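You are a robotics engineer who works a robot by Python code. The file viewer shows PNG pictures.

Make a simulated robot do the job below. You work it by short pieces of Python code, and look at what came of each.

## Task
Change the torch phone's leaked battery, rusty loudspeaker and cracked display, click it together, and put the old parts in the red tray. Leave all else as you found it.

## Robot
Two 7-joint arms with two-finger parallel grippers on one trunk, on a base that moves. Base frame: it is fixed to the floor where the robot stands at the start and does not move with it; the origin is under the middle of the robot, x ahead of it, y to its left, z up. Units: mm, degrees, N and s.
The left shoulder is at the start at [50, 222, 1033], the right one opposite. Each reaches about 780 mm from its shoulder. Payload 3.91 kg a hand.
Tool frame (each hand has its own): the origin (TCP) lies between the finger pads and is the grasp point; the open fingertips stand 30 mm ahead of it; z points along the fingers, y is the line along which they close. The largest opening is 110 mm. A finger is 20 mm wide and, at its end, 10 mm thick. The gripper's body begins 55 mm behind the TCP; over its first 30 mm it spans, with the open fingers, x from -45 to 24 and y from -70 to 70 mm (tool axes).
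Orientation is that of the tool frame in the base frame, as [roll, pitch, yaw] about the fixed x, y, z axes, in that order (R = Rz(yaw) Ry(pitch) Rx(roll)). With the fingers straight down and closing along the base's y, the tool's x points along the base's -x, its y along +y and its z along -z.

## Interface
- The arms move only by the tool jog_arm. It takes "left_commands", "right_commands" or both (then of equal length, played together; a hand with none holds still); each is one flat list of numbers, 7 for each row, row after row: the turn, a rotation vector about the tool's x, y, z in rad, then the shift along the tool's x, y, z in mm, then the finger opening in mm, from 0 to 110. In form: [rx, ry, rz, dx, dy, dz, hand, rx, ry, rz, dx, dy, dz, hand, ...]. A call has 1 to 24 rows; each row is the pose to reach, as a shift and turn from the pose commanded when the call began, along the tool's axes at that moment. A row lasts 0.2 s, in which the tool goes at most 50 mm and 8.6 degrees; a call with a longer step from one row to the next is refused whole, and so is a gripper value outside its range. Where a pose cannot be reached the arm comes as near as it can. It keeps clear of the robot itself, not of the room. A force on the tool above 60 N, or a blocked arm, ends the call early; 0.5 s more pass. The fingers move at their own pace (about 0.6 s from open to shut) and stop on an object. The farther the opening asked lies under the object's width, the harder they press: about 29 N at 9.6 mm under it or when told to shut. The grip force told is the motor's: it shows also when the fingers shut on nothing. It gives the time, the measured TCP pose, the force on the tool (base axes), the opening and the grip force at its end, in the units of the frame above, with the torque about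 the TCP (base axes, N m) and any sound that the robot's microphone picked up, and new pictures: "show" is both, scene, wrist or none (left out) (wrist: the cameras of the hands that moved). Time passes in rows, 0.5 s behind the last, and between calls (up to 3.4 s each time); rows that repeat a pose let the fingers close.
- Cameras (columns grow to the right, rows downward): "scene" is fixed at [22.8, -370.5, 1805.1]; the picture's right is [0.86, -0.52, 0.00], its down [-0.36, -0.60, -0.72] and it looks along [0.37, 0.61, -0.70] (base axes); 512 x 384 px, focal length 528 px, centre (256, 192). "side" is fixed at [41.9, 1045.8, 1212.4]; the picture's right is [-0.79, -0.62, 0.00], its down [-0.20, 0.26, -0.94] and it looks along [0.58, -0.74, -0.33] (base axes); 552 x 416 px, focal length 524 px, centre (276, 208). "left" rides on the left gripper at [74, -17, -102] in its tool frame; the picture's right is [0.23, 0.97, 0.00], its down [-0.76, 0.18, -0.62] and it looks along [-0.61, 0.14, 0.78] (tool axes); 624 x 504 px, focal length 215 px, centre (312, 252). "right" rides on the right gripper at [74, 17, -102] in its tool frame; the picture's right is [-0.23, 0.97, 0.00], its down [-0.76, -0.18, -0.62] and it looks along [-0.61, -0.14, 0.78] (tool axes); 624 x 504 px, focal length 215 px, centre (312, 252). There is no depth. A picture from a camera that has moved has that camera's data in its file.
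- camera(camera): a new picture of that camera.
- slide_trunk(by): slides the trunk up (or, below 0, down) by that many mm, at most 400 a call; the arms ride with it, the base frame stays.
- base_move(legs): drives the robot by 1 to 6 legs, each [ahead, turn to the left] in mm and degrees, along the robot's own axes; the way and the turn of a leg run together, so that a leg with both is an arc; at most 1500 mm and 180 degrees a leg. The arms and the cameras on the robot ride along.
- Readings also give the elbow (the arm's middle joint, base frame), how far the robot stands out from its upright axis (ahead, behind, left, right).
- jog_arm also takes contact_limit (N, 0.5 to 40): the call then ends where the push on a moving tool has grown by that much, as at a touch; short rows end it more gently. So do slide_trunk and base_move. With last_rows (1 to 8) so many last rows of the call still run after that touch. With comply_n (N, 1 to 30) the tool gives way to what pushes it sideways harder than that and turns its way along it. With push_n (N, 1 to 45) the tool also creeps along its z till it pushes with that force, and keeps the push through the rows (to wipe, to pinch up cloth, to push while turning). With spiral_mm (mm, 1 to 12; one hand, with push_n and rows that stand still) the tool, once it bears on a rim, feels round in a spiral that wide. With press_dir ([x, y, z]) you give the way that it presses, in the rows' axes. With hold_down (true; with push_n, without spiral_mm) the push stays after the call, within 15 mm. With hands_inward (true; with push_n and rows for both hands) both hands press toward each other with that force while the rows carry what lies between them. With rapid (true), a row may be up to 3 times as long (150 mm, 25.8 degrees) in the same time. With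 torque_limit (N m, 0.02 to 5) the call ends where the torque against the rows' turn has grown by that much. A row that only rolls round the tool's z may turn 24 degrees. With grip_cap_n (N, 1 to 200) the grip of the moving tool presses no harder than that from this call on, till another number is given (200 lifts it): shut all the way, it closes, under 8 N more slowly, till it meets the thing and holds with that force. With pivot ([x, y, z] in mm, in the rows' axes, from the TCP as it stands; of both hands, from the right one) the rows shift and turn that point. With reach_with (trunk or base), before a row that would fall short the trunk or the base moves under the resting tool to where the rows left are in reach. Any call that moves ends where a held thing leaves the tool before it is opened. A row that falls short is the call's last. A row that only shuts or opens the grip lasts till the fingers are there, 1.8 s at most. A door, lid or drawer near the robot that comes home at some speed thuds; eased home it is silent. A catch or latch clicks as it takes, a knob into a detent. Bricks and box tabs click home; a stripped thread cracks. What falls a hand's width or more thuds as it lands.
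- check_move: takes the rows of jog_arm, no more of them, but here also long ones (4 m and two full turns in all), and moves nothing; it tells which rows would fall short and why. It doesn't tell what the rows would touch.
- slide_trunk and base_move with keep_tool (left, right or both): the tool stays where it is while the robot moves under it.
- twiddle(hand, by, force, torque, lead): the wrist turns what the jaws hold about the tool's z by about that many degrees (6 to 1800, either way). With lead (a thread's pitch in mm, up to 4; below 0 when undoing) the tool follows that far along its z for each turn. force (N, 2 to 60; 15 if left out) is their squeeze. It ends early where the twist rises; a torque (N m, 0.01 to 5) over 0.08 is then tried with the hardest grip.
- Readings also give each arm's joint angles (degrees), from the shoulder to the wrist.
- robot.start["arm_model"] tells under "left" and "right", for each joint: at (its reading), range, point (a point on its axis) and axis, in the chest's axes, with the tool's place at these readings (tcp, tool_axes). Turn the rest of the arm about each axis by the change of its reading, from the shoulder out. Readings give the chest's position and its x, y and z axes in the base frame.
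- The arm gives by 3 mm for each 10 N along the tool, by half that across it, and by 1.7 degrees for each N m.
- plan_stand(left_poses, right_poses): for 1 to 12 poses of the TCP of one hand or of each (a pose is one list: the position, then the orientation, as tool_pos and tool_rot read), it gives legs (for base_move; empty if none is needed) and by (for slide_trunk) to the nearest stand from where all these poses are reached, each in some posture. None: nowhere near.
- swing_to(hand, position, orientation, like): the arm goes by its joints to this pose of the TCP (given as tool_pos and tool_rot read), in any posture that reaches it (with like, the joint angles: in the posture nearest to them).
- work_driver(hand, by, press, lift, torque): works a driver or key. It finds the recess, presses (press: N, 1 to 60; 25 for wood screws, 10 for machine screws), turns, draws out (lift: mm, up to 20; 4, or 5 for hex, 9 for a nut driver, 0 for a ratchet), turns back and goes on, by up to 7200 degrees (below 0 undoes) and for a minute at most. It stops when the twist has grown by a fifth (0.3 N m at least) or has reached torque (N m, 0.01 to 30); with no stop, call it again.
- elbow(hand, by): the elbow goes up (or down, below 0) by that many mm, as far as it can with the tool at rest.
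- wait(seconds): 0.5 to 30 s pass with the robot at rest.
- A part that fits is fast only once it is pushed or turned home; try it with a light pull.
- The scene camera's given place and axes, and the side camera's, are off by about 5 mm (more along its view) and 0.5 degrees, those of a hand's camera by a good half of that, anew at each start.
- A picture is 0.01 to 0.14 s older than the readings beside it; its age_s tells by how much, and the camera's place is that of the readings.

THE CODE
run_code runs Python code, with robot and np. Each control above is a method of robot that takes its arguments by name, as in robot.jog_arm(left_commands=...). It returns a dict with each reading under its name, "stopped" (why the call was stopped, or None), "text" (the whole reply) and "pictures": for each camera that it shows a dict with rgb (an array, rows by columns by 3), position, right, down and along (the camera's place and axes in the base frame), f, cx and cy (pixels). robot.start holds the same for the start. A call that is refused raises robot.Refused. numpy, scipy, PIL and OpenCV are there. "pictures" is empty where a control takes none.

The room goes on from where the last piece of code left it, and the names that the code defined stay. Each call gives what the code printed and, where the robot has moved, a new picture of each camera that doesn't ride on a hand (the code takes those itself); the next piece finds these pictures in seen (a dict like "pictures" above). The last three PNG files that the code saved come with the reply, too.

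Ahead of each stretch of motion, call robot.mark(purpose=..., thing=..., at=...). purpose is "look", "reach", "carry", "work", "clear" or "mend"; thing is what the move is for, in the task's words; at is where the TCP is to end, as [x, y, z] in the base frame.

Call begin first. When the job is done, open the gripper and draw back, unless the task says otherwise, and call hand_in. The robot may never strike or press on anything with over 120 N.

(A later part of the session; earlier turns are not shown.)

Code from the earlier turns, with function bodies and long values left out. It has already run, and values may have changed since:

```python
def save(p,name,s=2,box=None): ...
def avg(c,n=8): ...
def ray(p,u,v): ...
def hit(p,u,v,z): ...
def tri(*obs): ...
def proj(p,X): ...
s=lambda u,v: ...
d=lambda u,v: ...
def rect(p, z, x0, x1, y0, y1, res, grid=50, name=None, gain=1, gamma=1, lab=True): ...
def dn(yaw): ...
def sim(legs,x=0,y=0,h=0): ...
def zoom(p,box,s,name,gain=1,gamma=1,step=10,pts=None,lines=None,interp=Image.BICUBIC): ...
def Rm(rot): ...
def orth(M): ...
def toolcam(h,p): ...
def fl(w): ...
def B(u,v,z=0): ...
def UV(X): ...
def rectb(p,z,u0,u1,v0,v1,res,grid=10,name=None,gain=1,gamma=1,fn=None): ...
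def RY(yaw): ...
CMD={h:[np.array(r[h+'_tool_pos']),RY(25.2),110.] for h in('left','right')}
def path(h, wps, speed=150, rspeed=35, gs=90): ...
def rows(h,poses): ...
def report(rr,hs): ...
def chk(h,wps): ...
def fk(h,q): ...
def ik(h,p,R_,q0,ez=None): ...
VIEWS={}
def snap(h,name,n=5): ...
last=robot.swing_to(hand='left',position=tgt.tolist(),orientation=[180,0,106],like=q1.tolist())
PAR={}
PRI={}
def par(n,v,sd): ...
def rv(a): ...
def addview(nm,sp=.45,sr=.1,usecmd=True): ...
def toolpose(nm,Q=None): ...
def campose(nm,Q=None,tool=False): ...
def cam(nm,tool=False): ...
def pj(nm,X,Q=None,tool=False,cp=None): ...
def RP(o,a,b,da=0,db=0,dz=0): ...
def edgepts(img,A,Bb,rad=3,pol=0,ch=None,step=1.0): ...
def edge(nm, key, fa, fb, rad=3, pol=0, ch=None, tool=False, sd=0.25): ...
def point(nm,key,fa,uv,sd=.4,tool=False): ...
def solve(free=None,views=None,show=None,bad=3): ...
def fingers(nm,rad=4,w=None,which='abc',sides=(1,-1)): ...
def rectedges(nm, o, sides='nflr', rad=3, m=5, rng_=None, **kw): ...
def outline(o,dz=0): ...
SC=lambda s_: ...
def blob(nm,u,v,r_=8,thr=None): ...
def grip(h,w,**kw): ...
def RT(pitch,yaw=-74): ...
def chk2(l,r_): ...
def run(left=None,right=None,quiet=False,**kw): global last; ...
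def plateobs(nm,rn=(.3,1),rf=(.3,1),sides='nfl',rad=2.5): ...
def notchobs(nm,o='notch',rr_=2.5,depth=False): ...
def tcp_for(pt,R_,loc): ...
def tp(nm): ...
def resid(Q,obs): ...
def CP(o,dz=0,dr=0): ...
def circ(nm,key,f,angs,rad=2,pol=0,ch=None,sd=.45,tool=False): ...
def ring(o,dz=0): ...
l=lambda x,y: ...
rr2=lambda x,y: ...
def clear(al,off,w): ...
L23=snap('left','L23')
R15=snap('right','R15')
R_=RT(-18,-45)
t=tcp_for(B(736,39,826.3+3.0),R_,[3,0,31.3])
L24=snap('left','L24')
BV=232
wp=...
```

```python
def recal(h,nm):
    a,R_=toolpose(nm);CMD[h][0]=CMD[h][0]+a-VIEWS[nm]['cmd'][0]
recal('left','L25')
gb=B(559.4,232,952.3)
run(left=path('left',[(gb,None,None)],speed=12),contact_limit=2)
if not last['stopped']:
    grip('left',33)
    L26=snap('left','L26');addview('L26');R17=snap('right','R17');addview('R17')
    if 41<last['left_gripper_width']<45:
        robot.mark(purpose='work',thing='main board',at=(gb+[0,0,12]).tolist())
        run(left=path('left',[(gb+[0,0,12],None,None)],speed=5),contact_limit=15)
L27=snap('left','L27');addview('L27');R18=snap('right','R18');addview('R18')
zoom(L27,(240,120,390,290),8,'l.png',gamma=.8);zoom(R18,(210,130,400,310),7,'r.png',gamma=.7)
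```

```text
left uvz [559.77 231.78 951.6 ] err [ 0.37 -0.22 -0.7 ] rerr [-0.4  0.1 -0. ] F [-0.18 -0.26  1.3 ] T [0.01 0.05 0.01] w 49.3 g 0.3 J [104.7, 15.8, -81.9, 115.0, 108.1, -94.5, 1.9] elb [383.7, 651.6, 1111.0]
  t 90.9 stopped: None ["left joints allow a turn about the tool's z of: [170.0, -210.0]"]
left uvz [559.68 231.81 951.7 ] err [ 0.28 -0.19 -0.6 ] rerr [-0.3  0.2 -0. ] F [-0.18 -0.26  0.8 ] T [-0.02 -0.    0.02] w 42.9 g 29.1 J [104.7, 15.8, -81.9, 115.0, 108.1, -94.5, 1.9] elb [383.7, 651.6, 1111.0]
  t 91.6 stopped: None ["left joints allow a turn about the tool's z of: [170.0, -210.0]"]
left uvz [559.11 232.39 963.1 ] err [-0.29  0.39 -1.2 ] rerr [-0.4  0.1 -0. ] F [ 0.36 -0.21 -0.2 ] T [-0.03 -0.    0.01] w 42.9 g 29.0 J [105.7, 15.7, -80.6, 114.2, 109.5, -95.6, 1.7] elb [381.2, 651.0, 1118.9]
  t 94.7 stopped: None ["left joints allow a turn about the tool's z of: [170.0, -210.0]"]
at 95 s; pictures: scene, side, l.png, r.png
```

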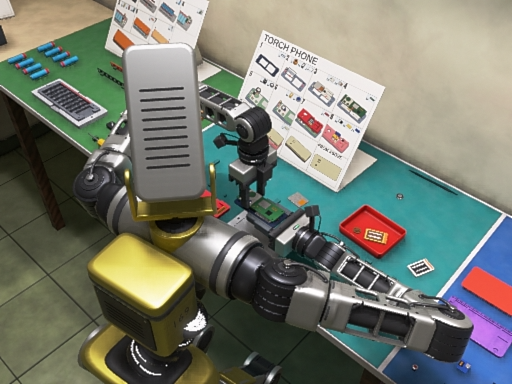

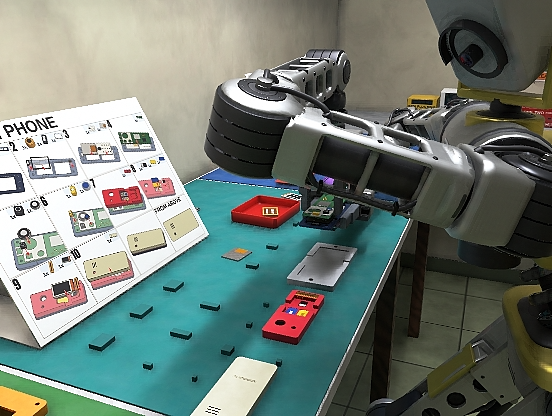

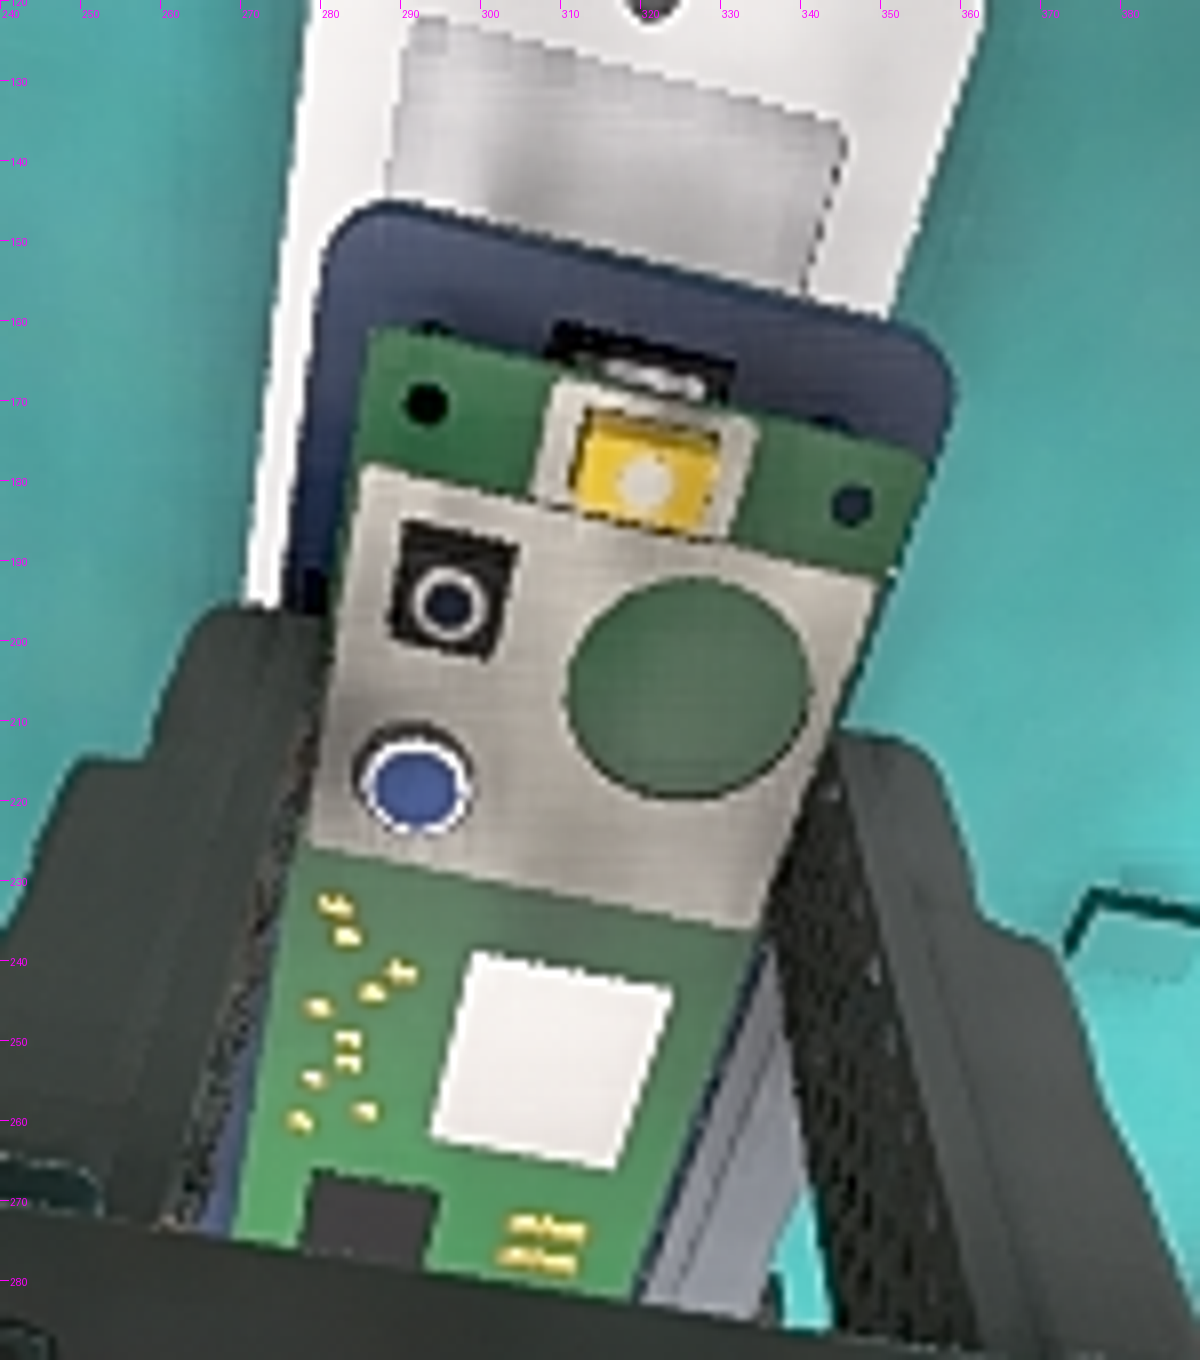

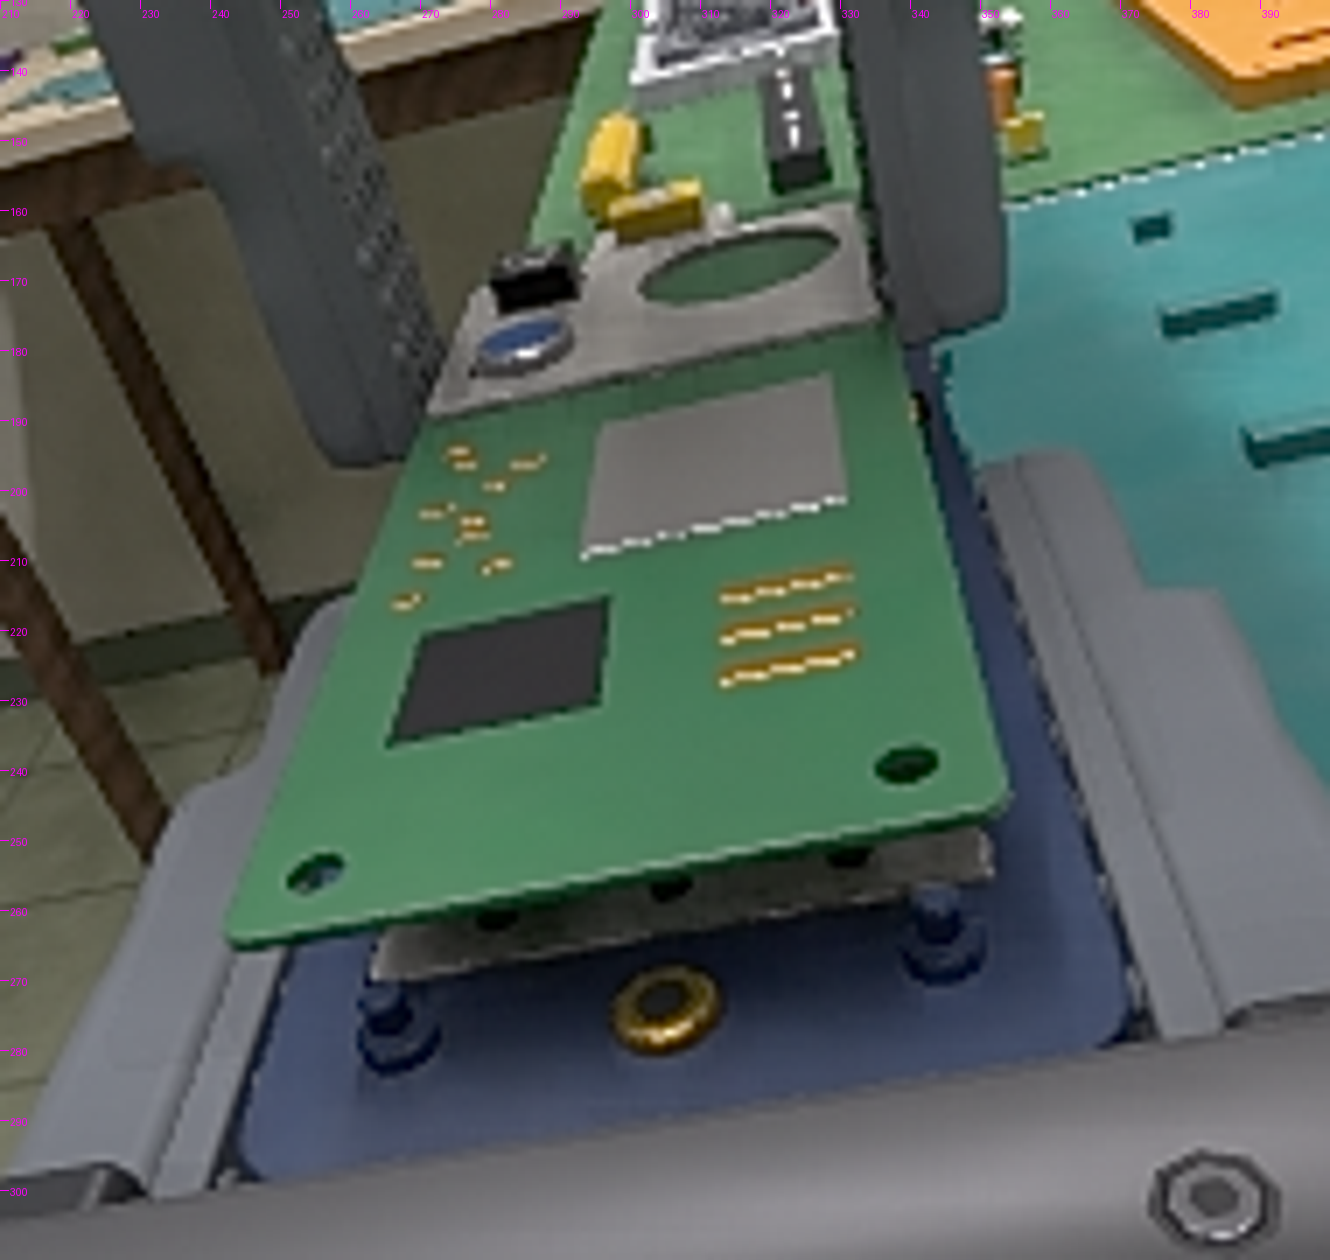

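```python
rectb(cam('L18'),829,640,800,330,580,.2,10,'l.png');rectb(cam('L1'),829,640,800,330,580,.2,10,'l2.png');rectb(cam('D0'),829,640,800,330,580,.2,10,'d.png')
```

```text
at 95 s; pictures: l.png, l2.png, d.png
```

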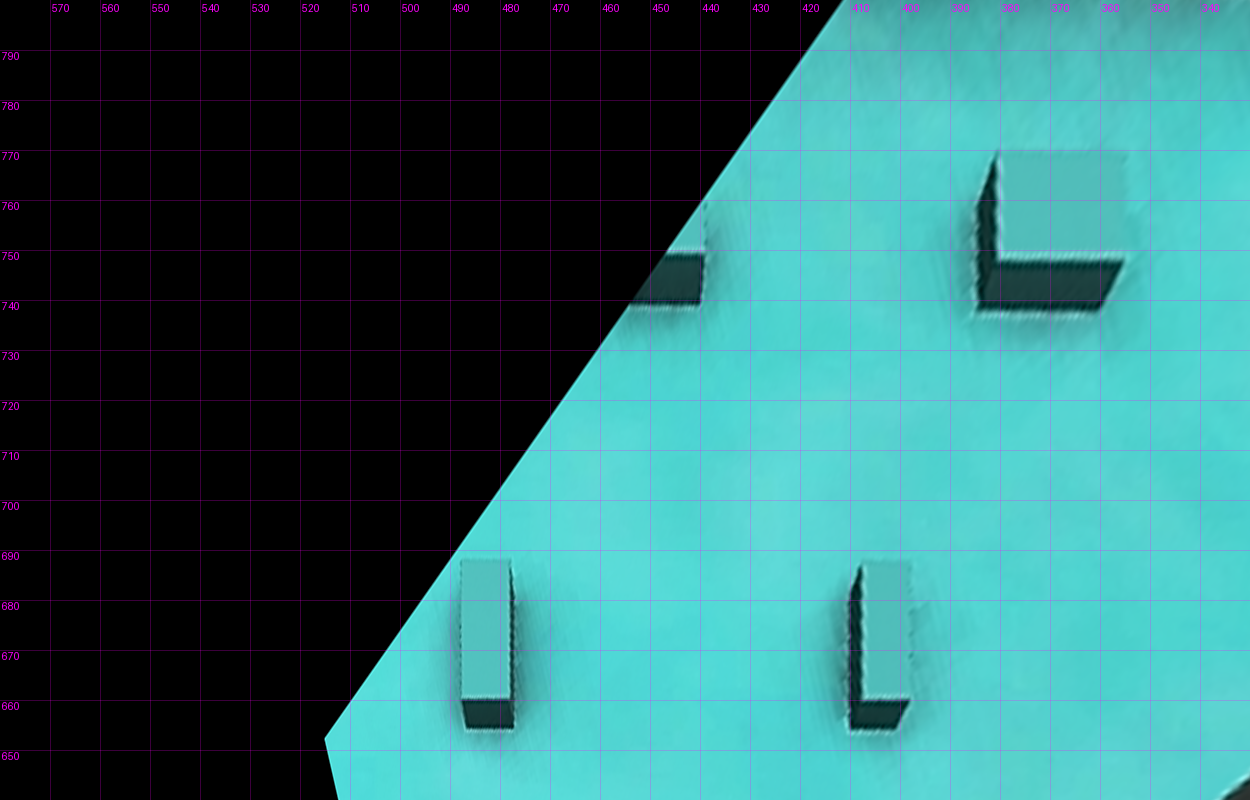

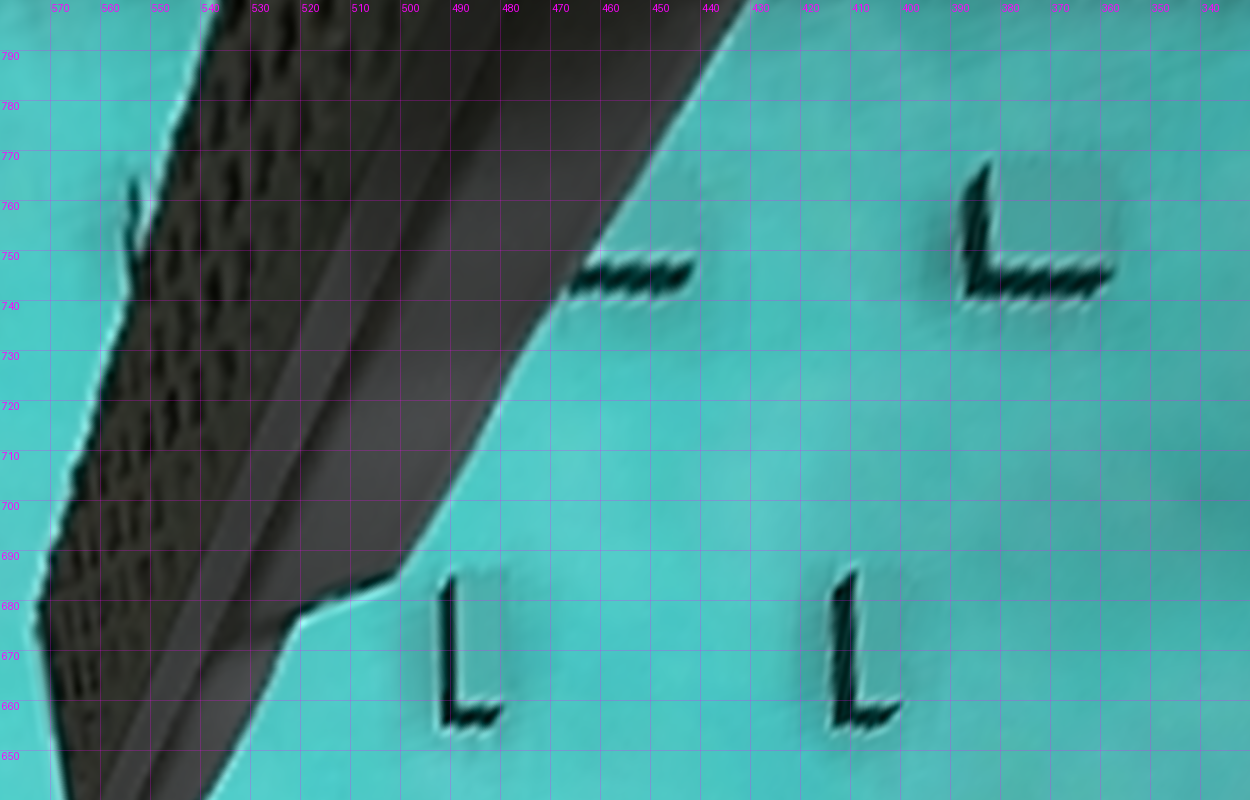

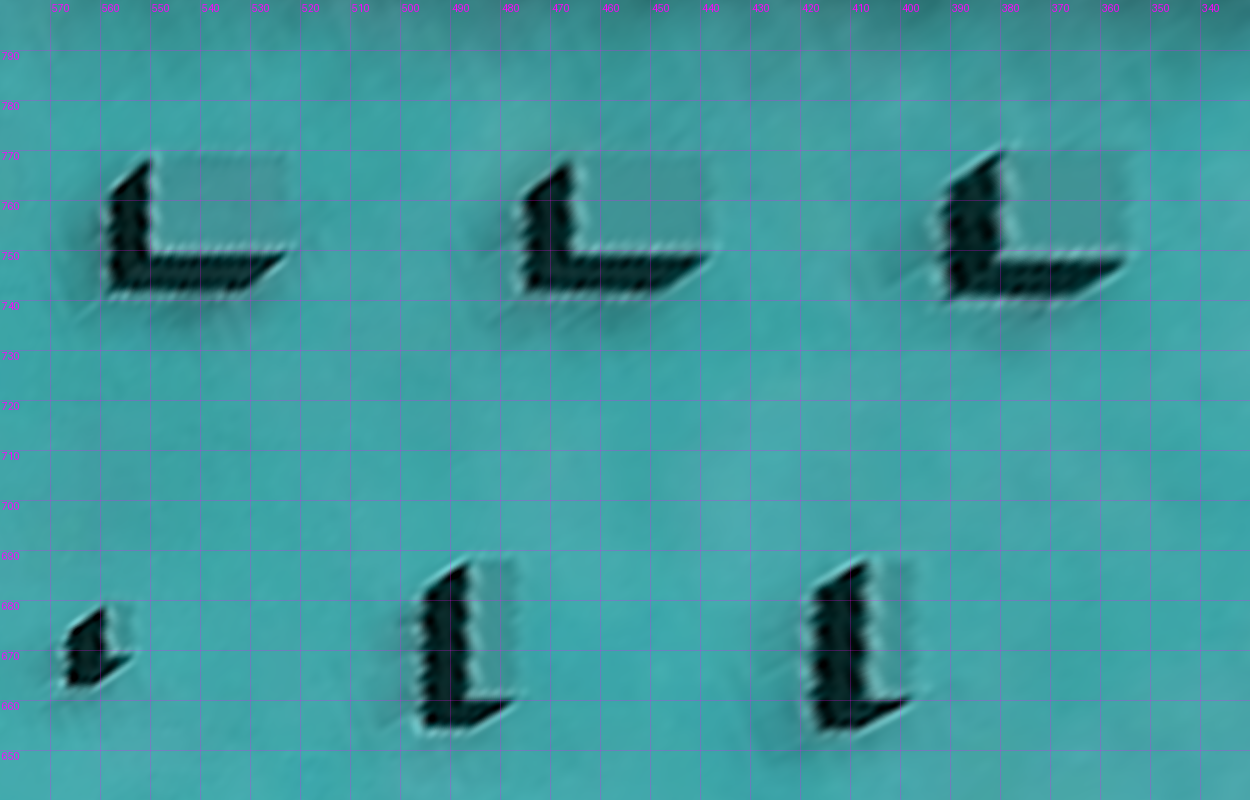

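```python
DU,DV=674,466
robot.mark(purpose='carry',thing='main board',at=B(DU,DV,858).tolist())
run(left=path('left',[(B(561,236,972),None,None),(B(625,345,965),None,None),(B(DU-4,DV-8,905),None,None),(B(DU,DV,885),None,None),(B(DU,DV,864),None,None)],speed=100))
L28=snap('left','L28');addview('L28')
run(left=path('left',[(B(DU,DV,854),None,None)],speed=6),contact_limit=1.5)
BRD_DOWN=UV(CMD['left'][0]);print(BRD_DOWN)
L29=snap('left','L29');addview('L29');save(L29,'l.png',2)
R19=snap('right','R19',8);addview('R19');zoom(R19,(230,160,390,310),9,'r.png',gamma=0.8)
```

```text
left uvz [674.06 465.64 862.7 ] err [ 0.06 -0.36 -1.3 ] rerr [-0.1 -0.3  0.1] F [-0.33  0.3  -0.4 ] T [-0.04  0.01  0.01] w 42.9 g 28.9 J [90.7, 48.9, -87.8, 103.2, 90.8, -92.4, -44.8] elb [256.5, 754.3, 1039.9]
  t 98.9 stopped: None ["left joints allow a turn about the tool's z of: [120.0, -210.0]"]
left uvz [675.65 466.12 858.9 ] err [ 1.65  0.12 -0.5 ] rerr [-0.1 -0.2  0.1] F [0.34 0.11 0.1 ] T [-0.04  0.02 -0.02] w 42.9 g 29.1 J [90.1, 48.9, -87.9, 103.1, 90.4, -92.0, -44.9] elb [256.9, 756.1, 1038.7]
  t 100.7 stopped: stopped in row 7 (left hand): the force on the tool changed by as much as was asked; the commanded pose now lies on the row's line, as far along as the tool got ["left joints allow a turn about the tool's z of: [120.0, -210.0]", "stopped in row 7 (left hand): the force on the tool changed by as much as was asked; the commanded pose now lies on the row's line, as far along as the tool got"]
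[674.  466.  859.4]
at 101 s; pictures: scene, side, l.png, r.png
```

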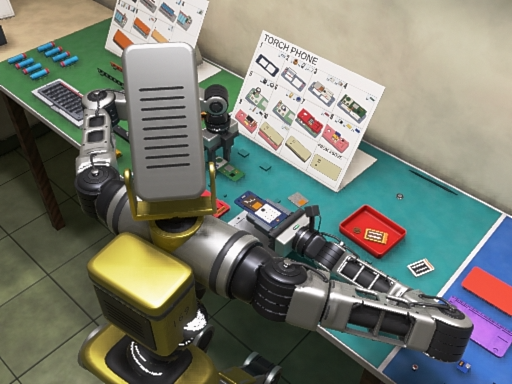

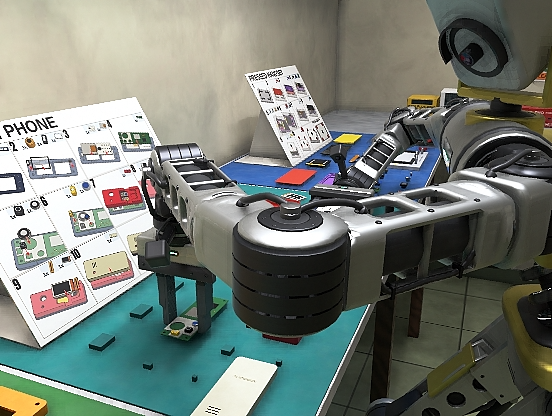

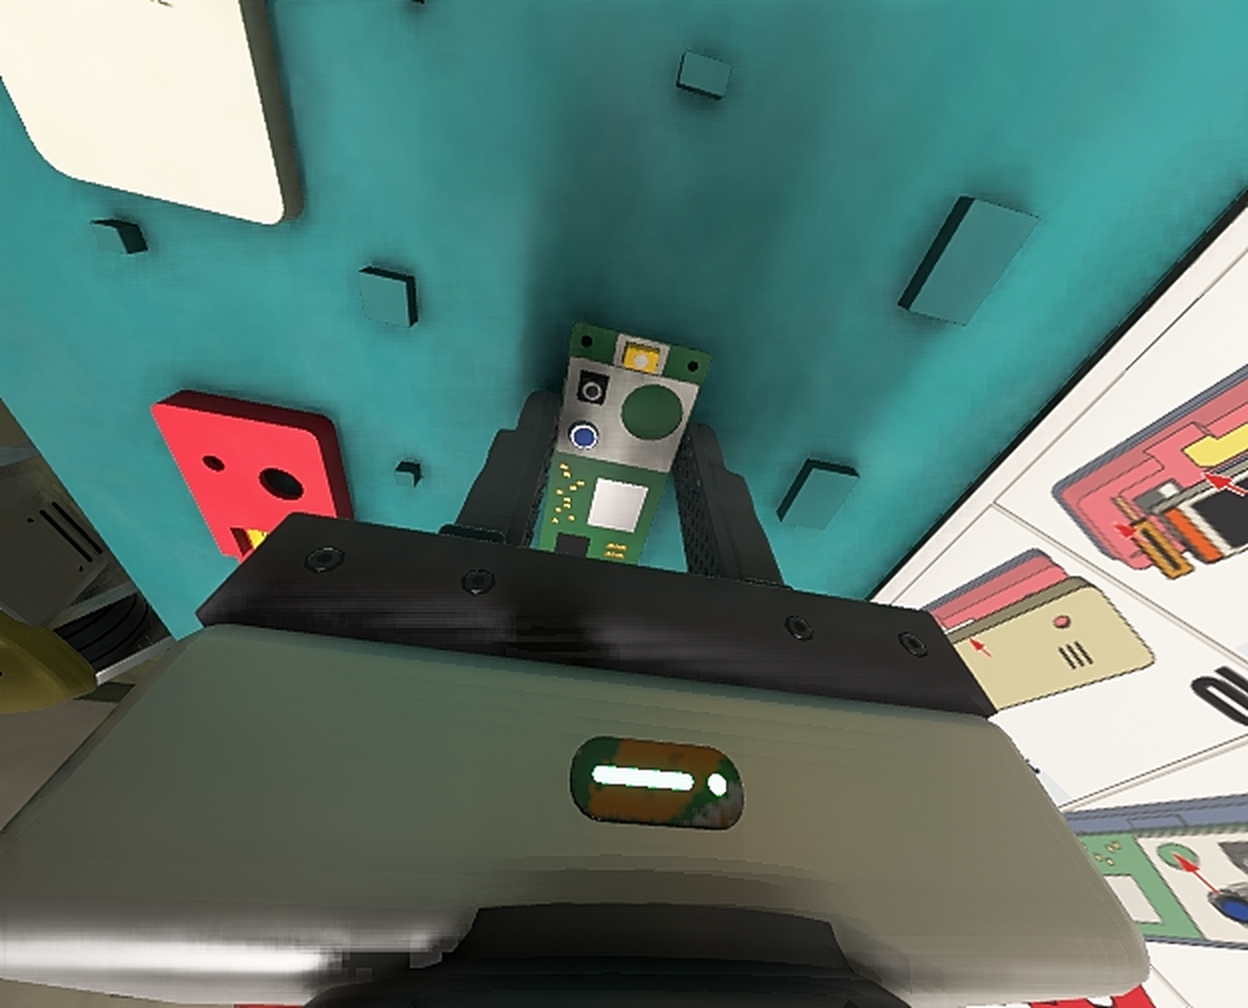

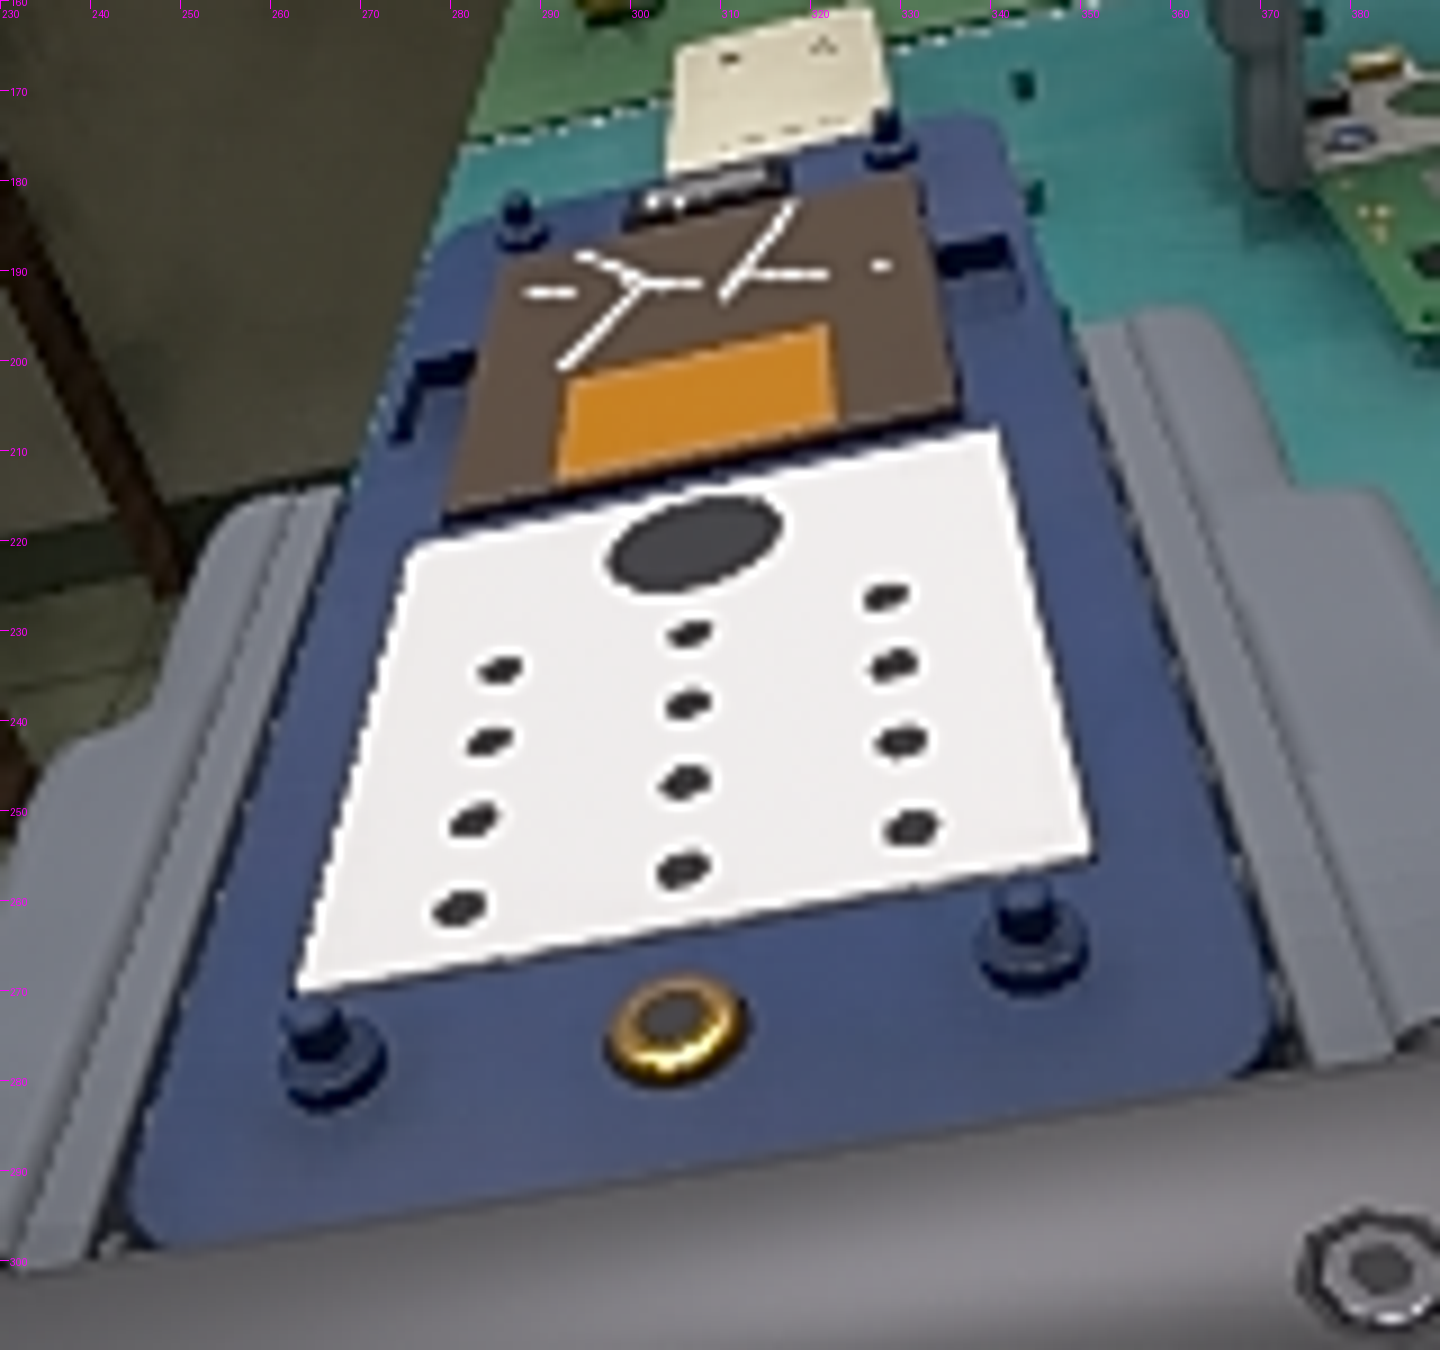

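```python
robot.mark(purpose='clear',thing='main board',at=B(DU,DV,885).tolist())
grip('left',51,quiet=True)
L30=snap('left','L30');addview('L30')
robot.mark(purpose='reach',thing='cracked display',at=B(559.3,236,952).tolist())
run(left=path('left',[(B(DU,DV,880),None,51),(B(DU-6,DV-12,915),None,49),(B(620,340,975),None,45),(B(563,243,975),None,42),(B(559.3,236,962),None,42)],speed=140))
L31=snap('left','L31',8);addview('L31')
zoom(cam('L31'),(240,120,390,290),8,'l.png',lines=[outline('frm')])
rectb(cam('L31'),922.8,525,595,180,280,.07,10,'l2.png',gamma=.7)
```

```text
left uvz [559.24 236.1  960.8 ] err [-0.06  0.1  -1.2 ] rerr [-0.   0.2  0.3] F [0.06 0.19 0.1 ] T [0.01 0.04 0.02] w 42.6 g 0.1 J [104.8, 16.2, -80.4, 114.8, 108.9, -96.1, 1.8] elb [382.4, 654.0, 1114.0]
  t 104.4 stopped: None ["left joints allow a turn about the tool's z of: [170.0, -210.0]"]
at 104 s; pictures: scene, side, l.png, l2.png
```

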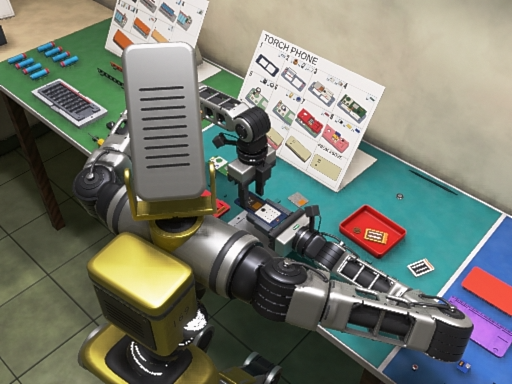

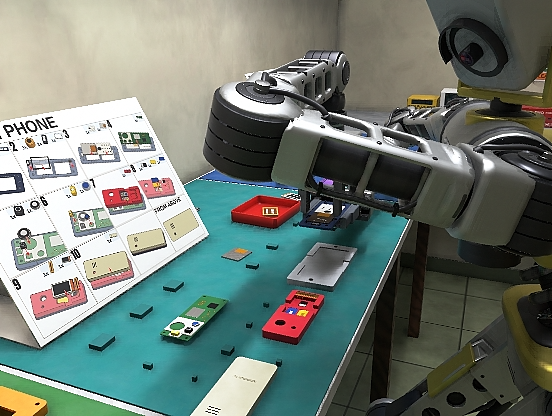

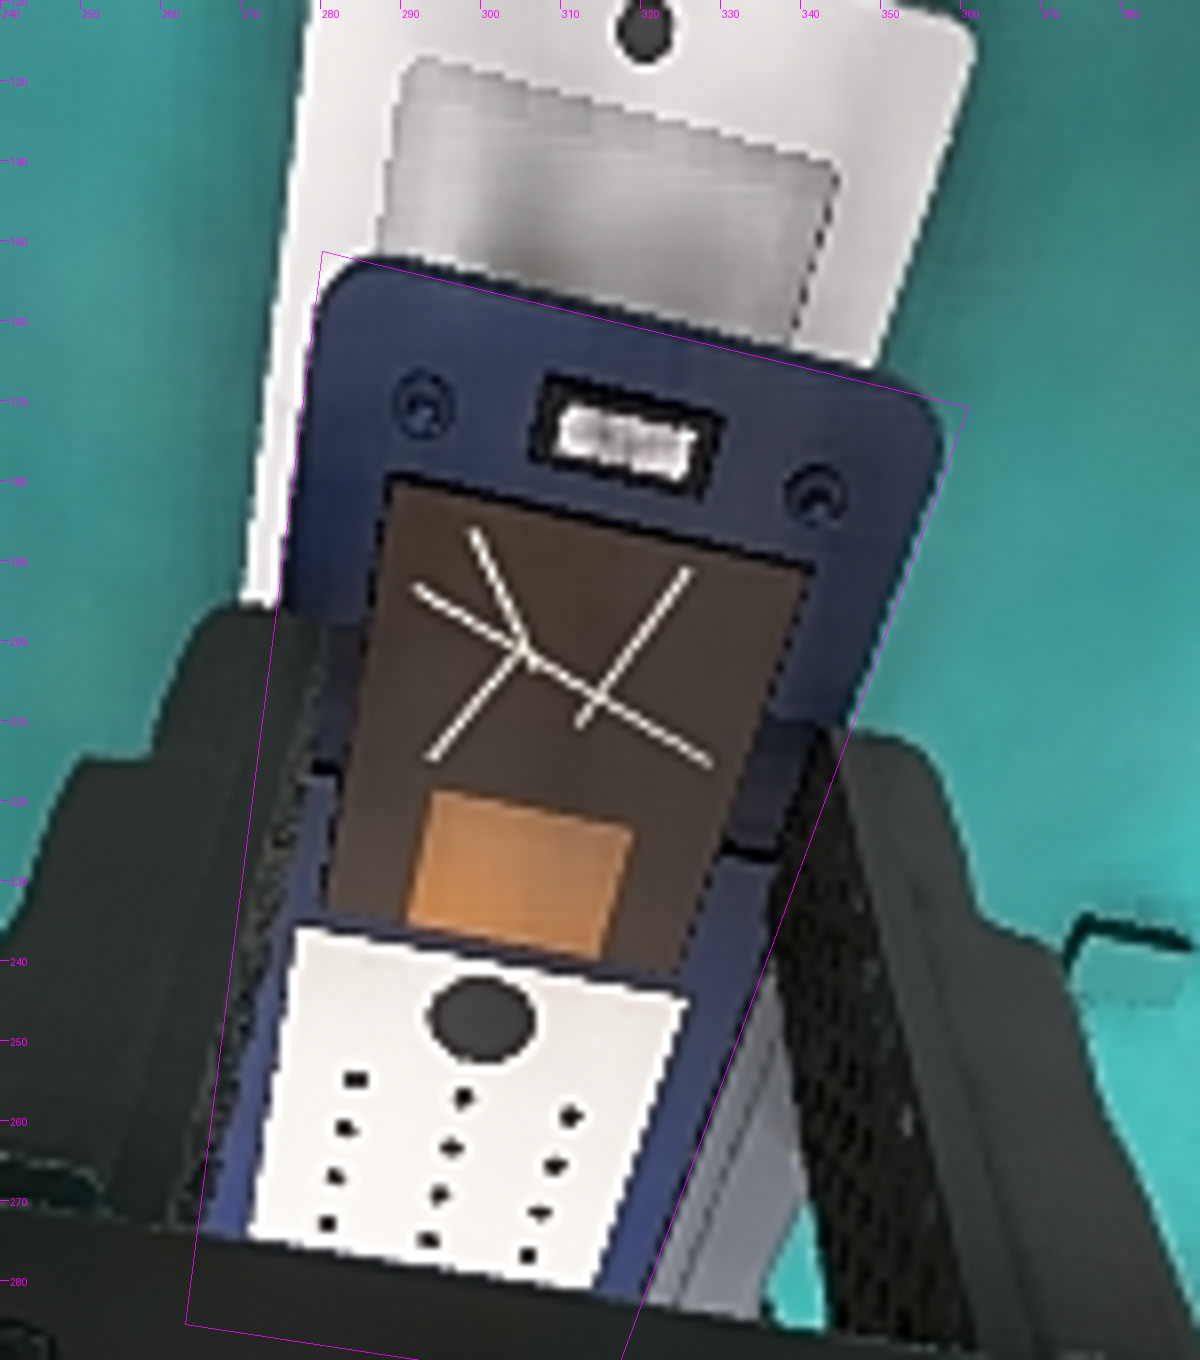

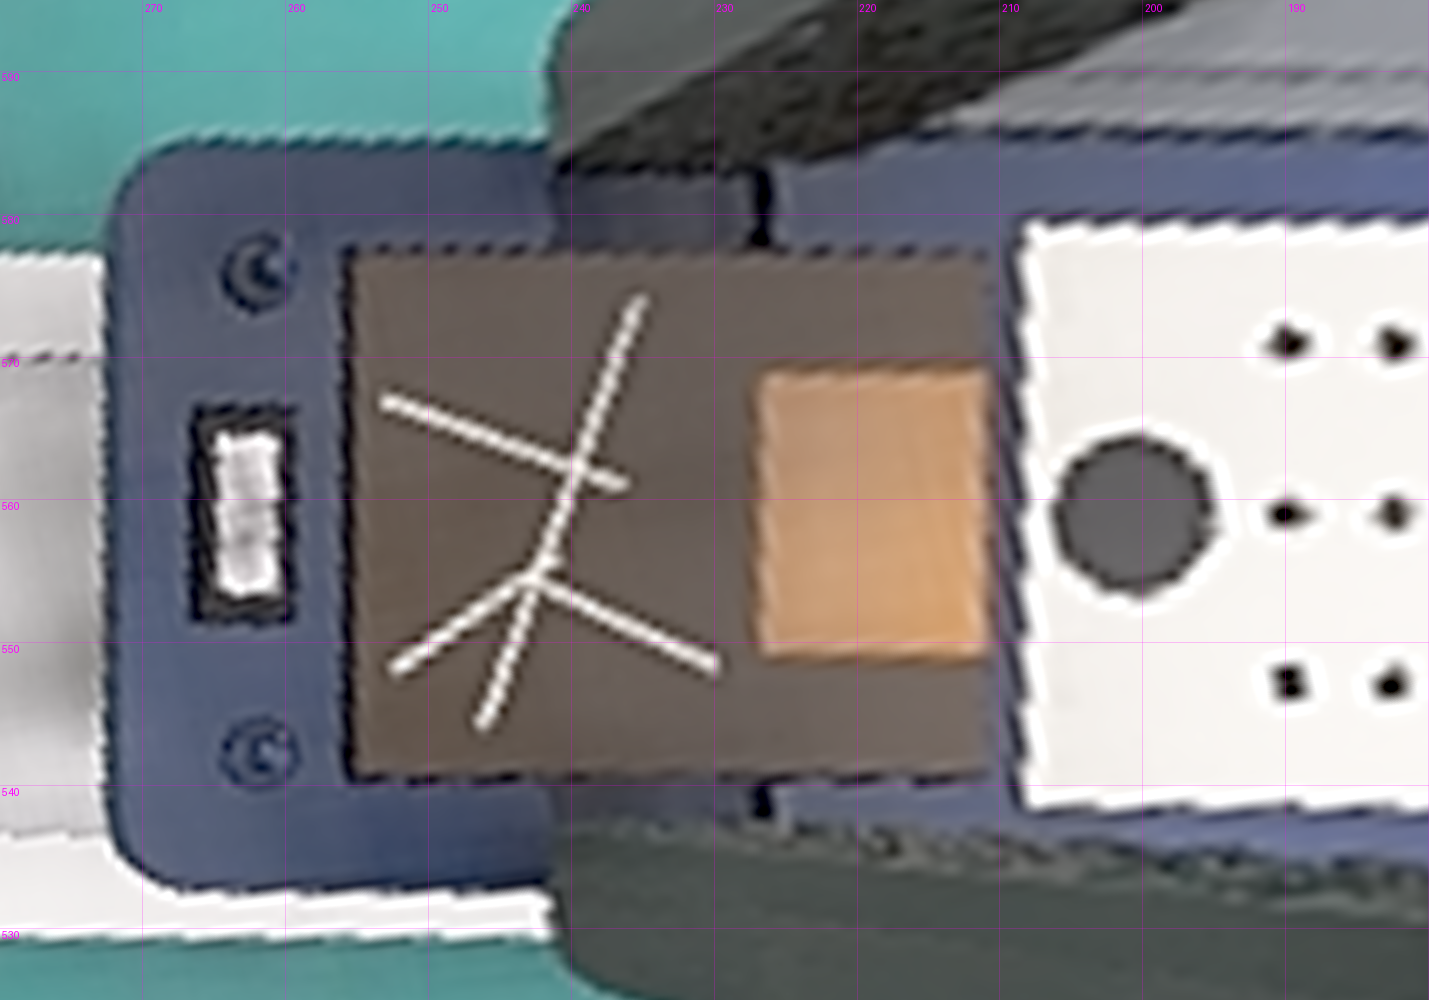

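```python
par('od',[559.1,233.3,922.9,0,18.2,22.2],[2,2,2,1,.5,.5]);par('key',[559.1,186,922,0,20.3,22.8],[2,2,2,1,2,2]);par('kd',[559.1,200.4,922.1,5.7],[2,2,2,1])
# the phone is fixed in the right hand: later right pictures share the pose of R12
def sameas(nm,ref):
    VIEWS[nm]['T']=VIEWS[ref]['T'];PAR['v_'+nm]=PAR['v_'+ref].copy();PRI['v_'+nm]=(PAR['v_'+ref].copy(),np.array([.1]*3+[.03]*3))
a=VIEWS['R12']['rgb'][268:300,240:375].mean(-1).astype(np.float32);b=VIEWS['R19']['rgb'][268:300,240:375].mean(-1).astype(np.float32)
print(np.abs(a-b)[22:,:20].mean(),np.abs(a-b)[10:20,115:].mean())
sameas('R19','R12')
for it in range(3):
    rr_=2.5 if it==0 else 1.5
    plateobs('L31',(.4,1),(.7,1),rad=rr_)
    rectedges('L31','od','nfr',rad=rr_,m=2,ch=[1,0,-1]);edge('L31','odl',RP('od',-.9,1),RP('od',.9,1),rr_,ch=[1,0,0],pol=-1)
    rectedges('R19','od','nfl',rad=rr_,m=2,ch=[1,0,-1]);edge('R19','odr',RP('od',-.9,-1),RP('od',.9,-1),rr_,ch=[1,0,0],pol=1)
    rectedges('L31','key','nfl',rad=rr_,m=2,rng_={'n':(-.6,1),'f':(-.6,1)});rectedges('R19','key','nflr',rad=rr_,m=2)
    for nm in('L31','R19'):circ(nm,'kd',CP('kd'),np.arange(0,360,30),rr_)
    rectedges('L31','frm','nf',rad=2,m=7,rng_={'n':(.65,1),'f':(.65,1)})
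    solve(free=['v_L31','v_R19','od','key','kd','frm'],show=['od','key','kd','frm'] if it==2 else [],views=None)
tp('L31');recal('left','L31')
ln=[outline('od'),outline('key'),ring('kd')]
zoom(cam('L31'),(260,160,360,290),9,'l.png',lines=ln,gamma=.7);zoom(cam('R19'),(250,160,370,290),9,'r.png',lines=ln,gamma=.7)
```

```text
2.9104168 1.6662498
rms 0.49 n 257 [(('R19', 'kd'), [0.1, 0.2, 0.2, -0.4, -1.7, 0.2, 0.2, 0.0, -0.3, -0.3, -0.0, -0.0])]
rms 0.47 n 257 []
rms 0.47 n 257 []
  od [559.27 232.85 922.93   0.08  18.51  22.12] +- [0.1  0.18 0.14 0.23 0.07 0.1 ]
  key [559.37 185.09 922.27   0.12  20.41  22.45] +- [0.1  0.18 0.16 0.21 0.07 0.11]
  kd [559.3  200.16 922.44   5.77] +- [0.13 0.21 0.16 0.08]
  frm [559.29 208.51 921.78   0.06  26.77  62.91] +- [0.18 1.42 0.25 0.23 0.08 1.42]
L31 true [559.71 235.83 961.58] true-cmd [ 0.41 -0.17 -0.42] rot [-0.03  0.15  0.21]
at 104 s; pictures: l.png, r.png
```

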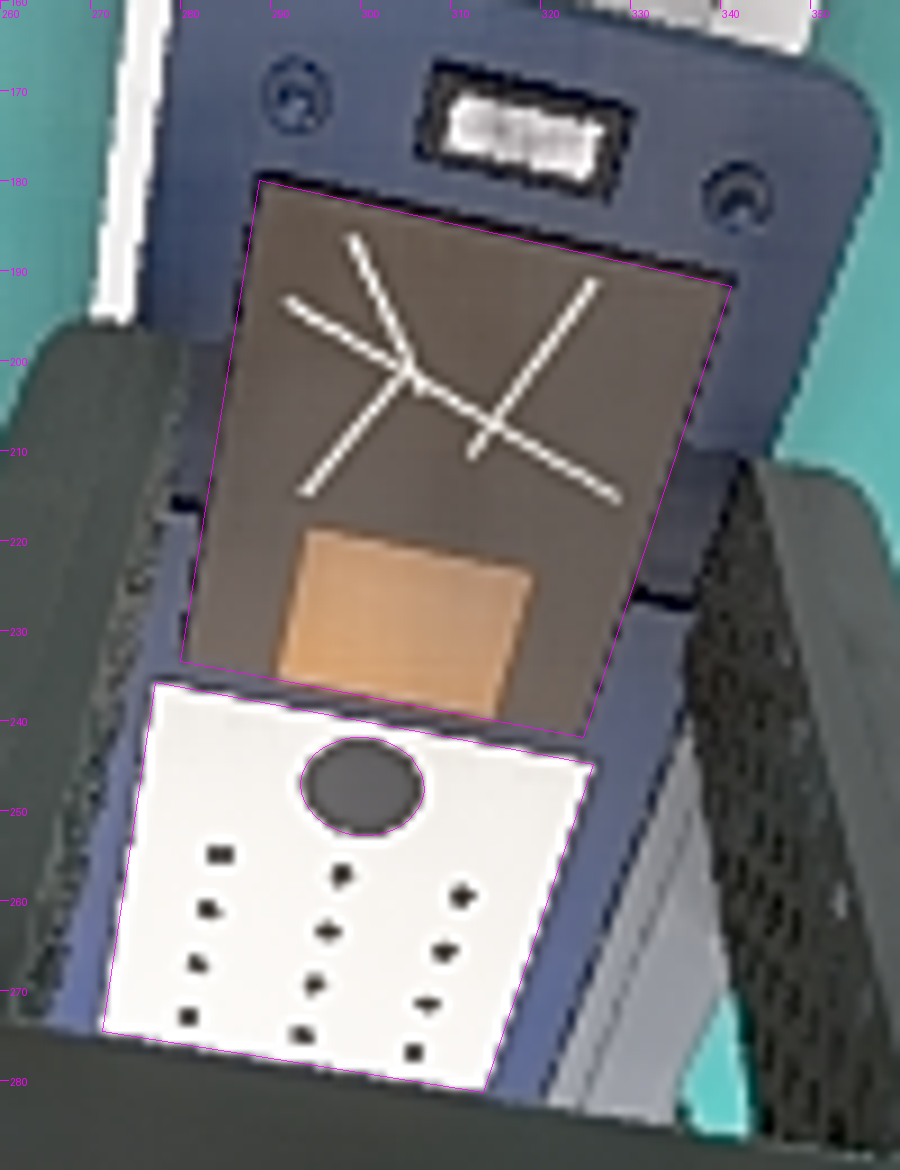

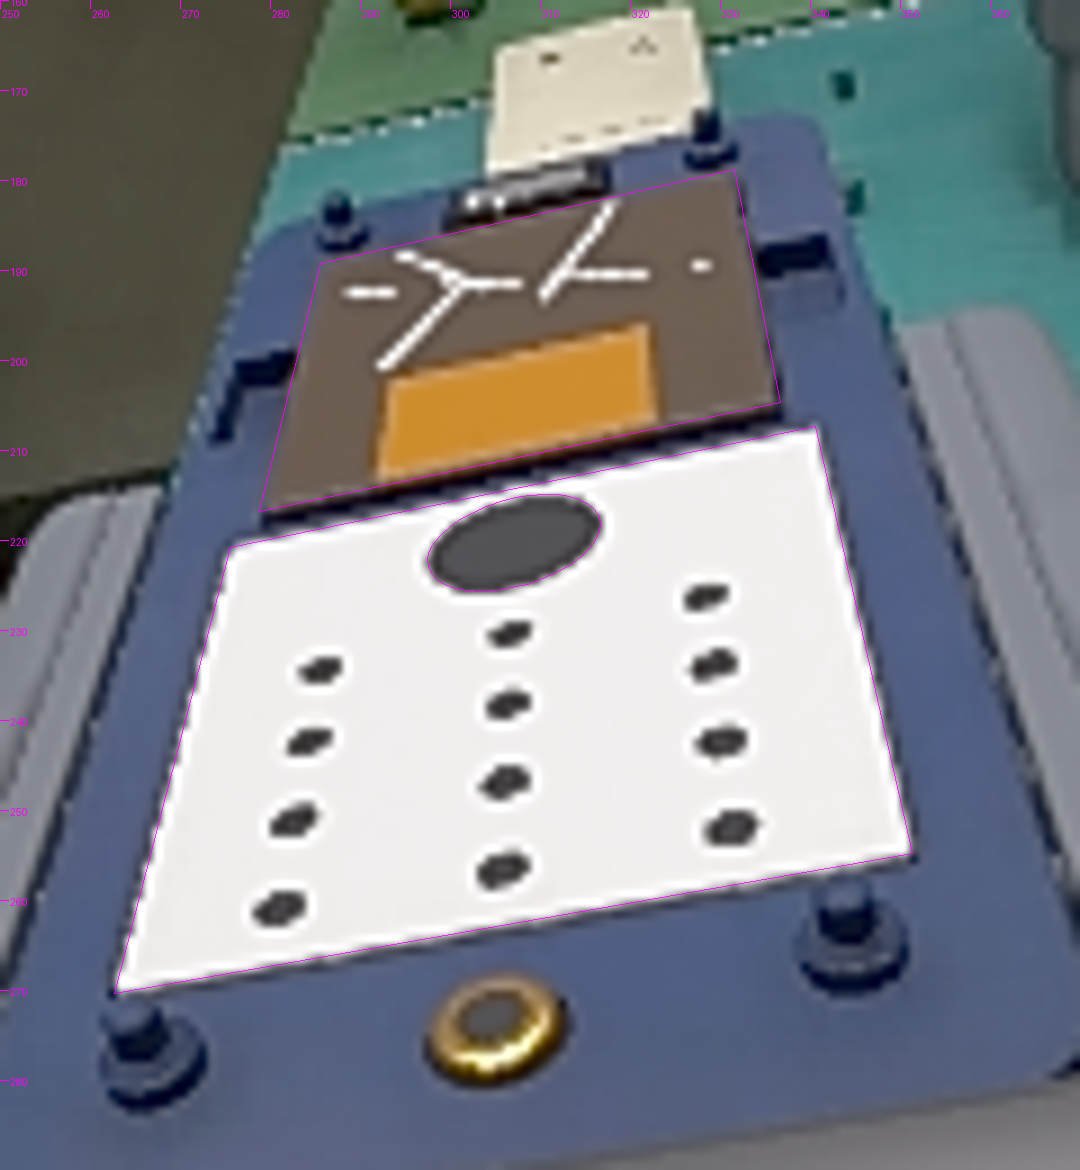

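```python
gd=B(559.27,233.2,951.5)
run(left=path('left',[(gd+[0,0,3],None,None),(gd-[0,0,3],None,None)],speed=7),contact_limit=1.5)
print(UV(CMD['left'][0]))
if last['stopped'] and abs(CMD['left'][0][2]-951.6)<1.8:
    p0=CMD['left'][0]-[0,0,.3]
    run(left=[(p0,CMD['left'][1],26)]*2)
    L32=snap('left','L32');addview('L32');R20=snap('right','R20');addview('R20');sameas('R20','R12')
    if 33<last['left_gripper_width']<38:
        robot.mark(purpose='work',thing='cracked display',at=(p0+[0,0,12]).tolist())
        run(left=path('left',[(p0+[0,0,12],None,None)],speed=7),contact_limit=12)
L33=snap('left','L33');addview('L33');R21=snap('right','R21');addview('R21');sameas('R21','R12')
zoom(L33,(260,140,370,290),8,'l.png',gamma=.7);zoom(R21,(240,140,380,290),8,'r.png',gamma=.7)
```

```text
left uvz [559.47 233.64 952.  ] err [ 0.2   0.44 -0.5 ] rerr [-0.1  0.2  0.2] F [-0.39 -0.62  0.2 ] T [-0.01  0.   -0.01] w 42.6 g 0.0 J [103.8, 15.9, -81.3, 115.4, 107.5, -95.2, 2.3] elb [388.1, 653.1, 1108.4]
  t 107.1 stopped: stopped in row 11 (left hand): the force on the tool changed by as much as was asked; the commanded pose now lies on the row's line, as far along as the tool got ["left joints allow a turn about the tool's z of: [170.0, -210.0]", "stopped in row 11 (left hand): the force on the tool changed by as much as was asked; the commanded pose now lies on the row's line, as far along as the tool got"]
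[559.27 233.2  952.5 ]
left uvz [558.9 233.8 950.9] err [-0.37  0.6  -1.3 ] rerr [-0.1  0.2  0.2] F [ 0.25  0.14 -0.1 ] T [ 0.01 -0.02 -0.04] w 36.1 g 29.2 J [103.7, 15.9, -81.3, 115.4, 107.4, -95.2, 2.3] elb [384.2, 650.3, 1106.3]
  t 107.9 stopped: None ["left joints allow a turn about the tool's z of: [170.0, -210.0]"]
left uvz [559.32 232.75 963.  ] err [ 0.05 -0.45 -1.2 ] rerr [-0.1  0.2  0.2] F [ 0.22 -0.69  0.1 ] T [0.   0.   0.01] w 36.1 g 28.9 J [104.8, 15.8, -80.0, 114.5, 108.9, -96.3, 2.0] elb [385.1, 650.9, 1114.0]
  t 110.2 stopped: None ["left joints allow a turn about the tool's z of: [170.0, -210.0]"]
at 110 s; pictures: scene, side, l.png, r.png
```

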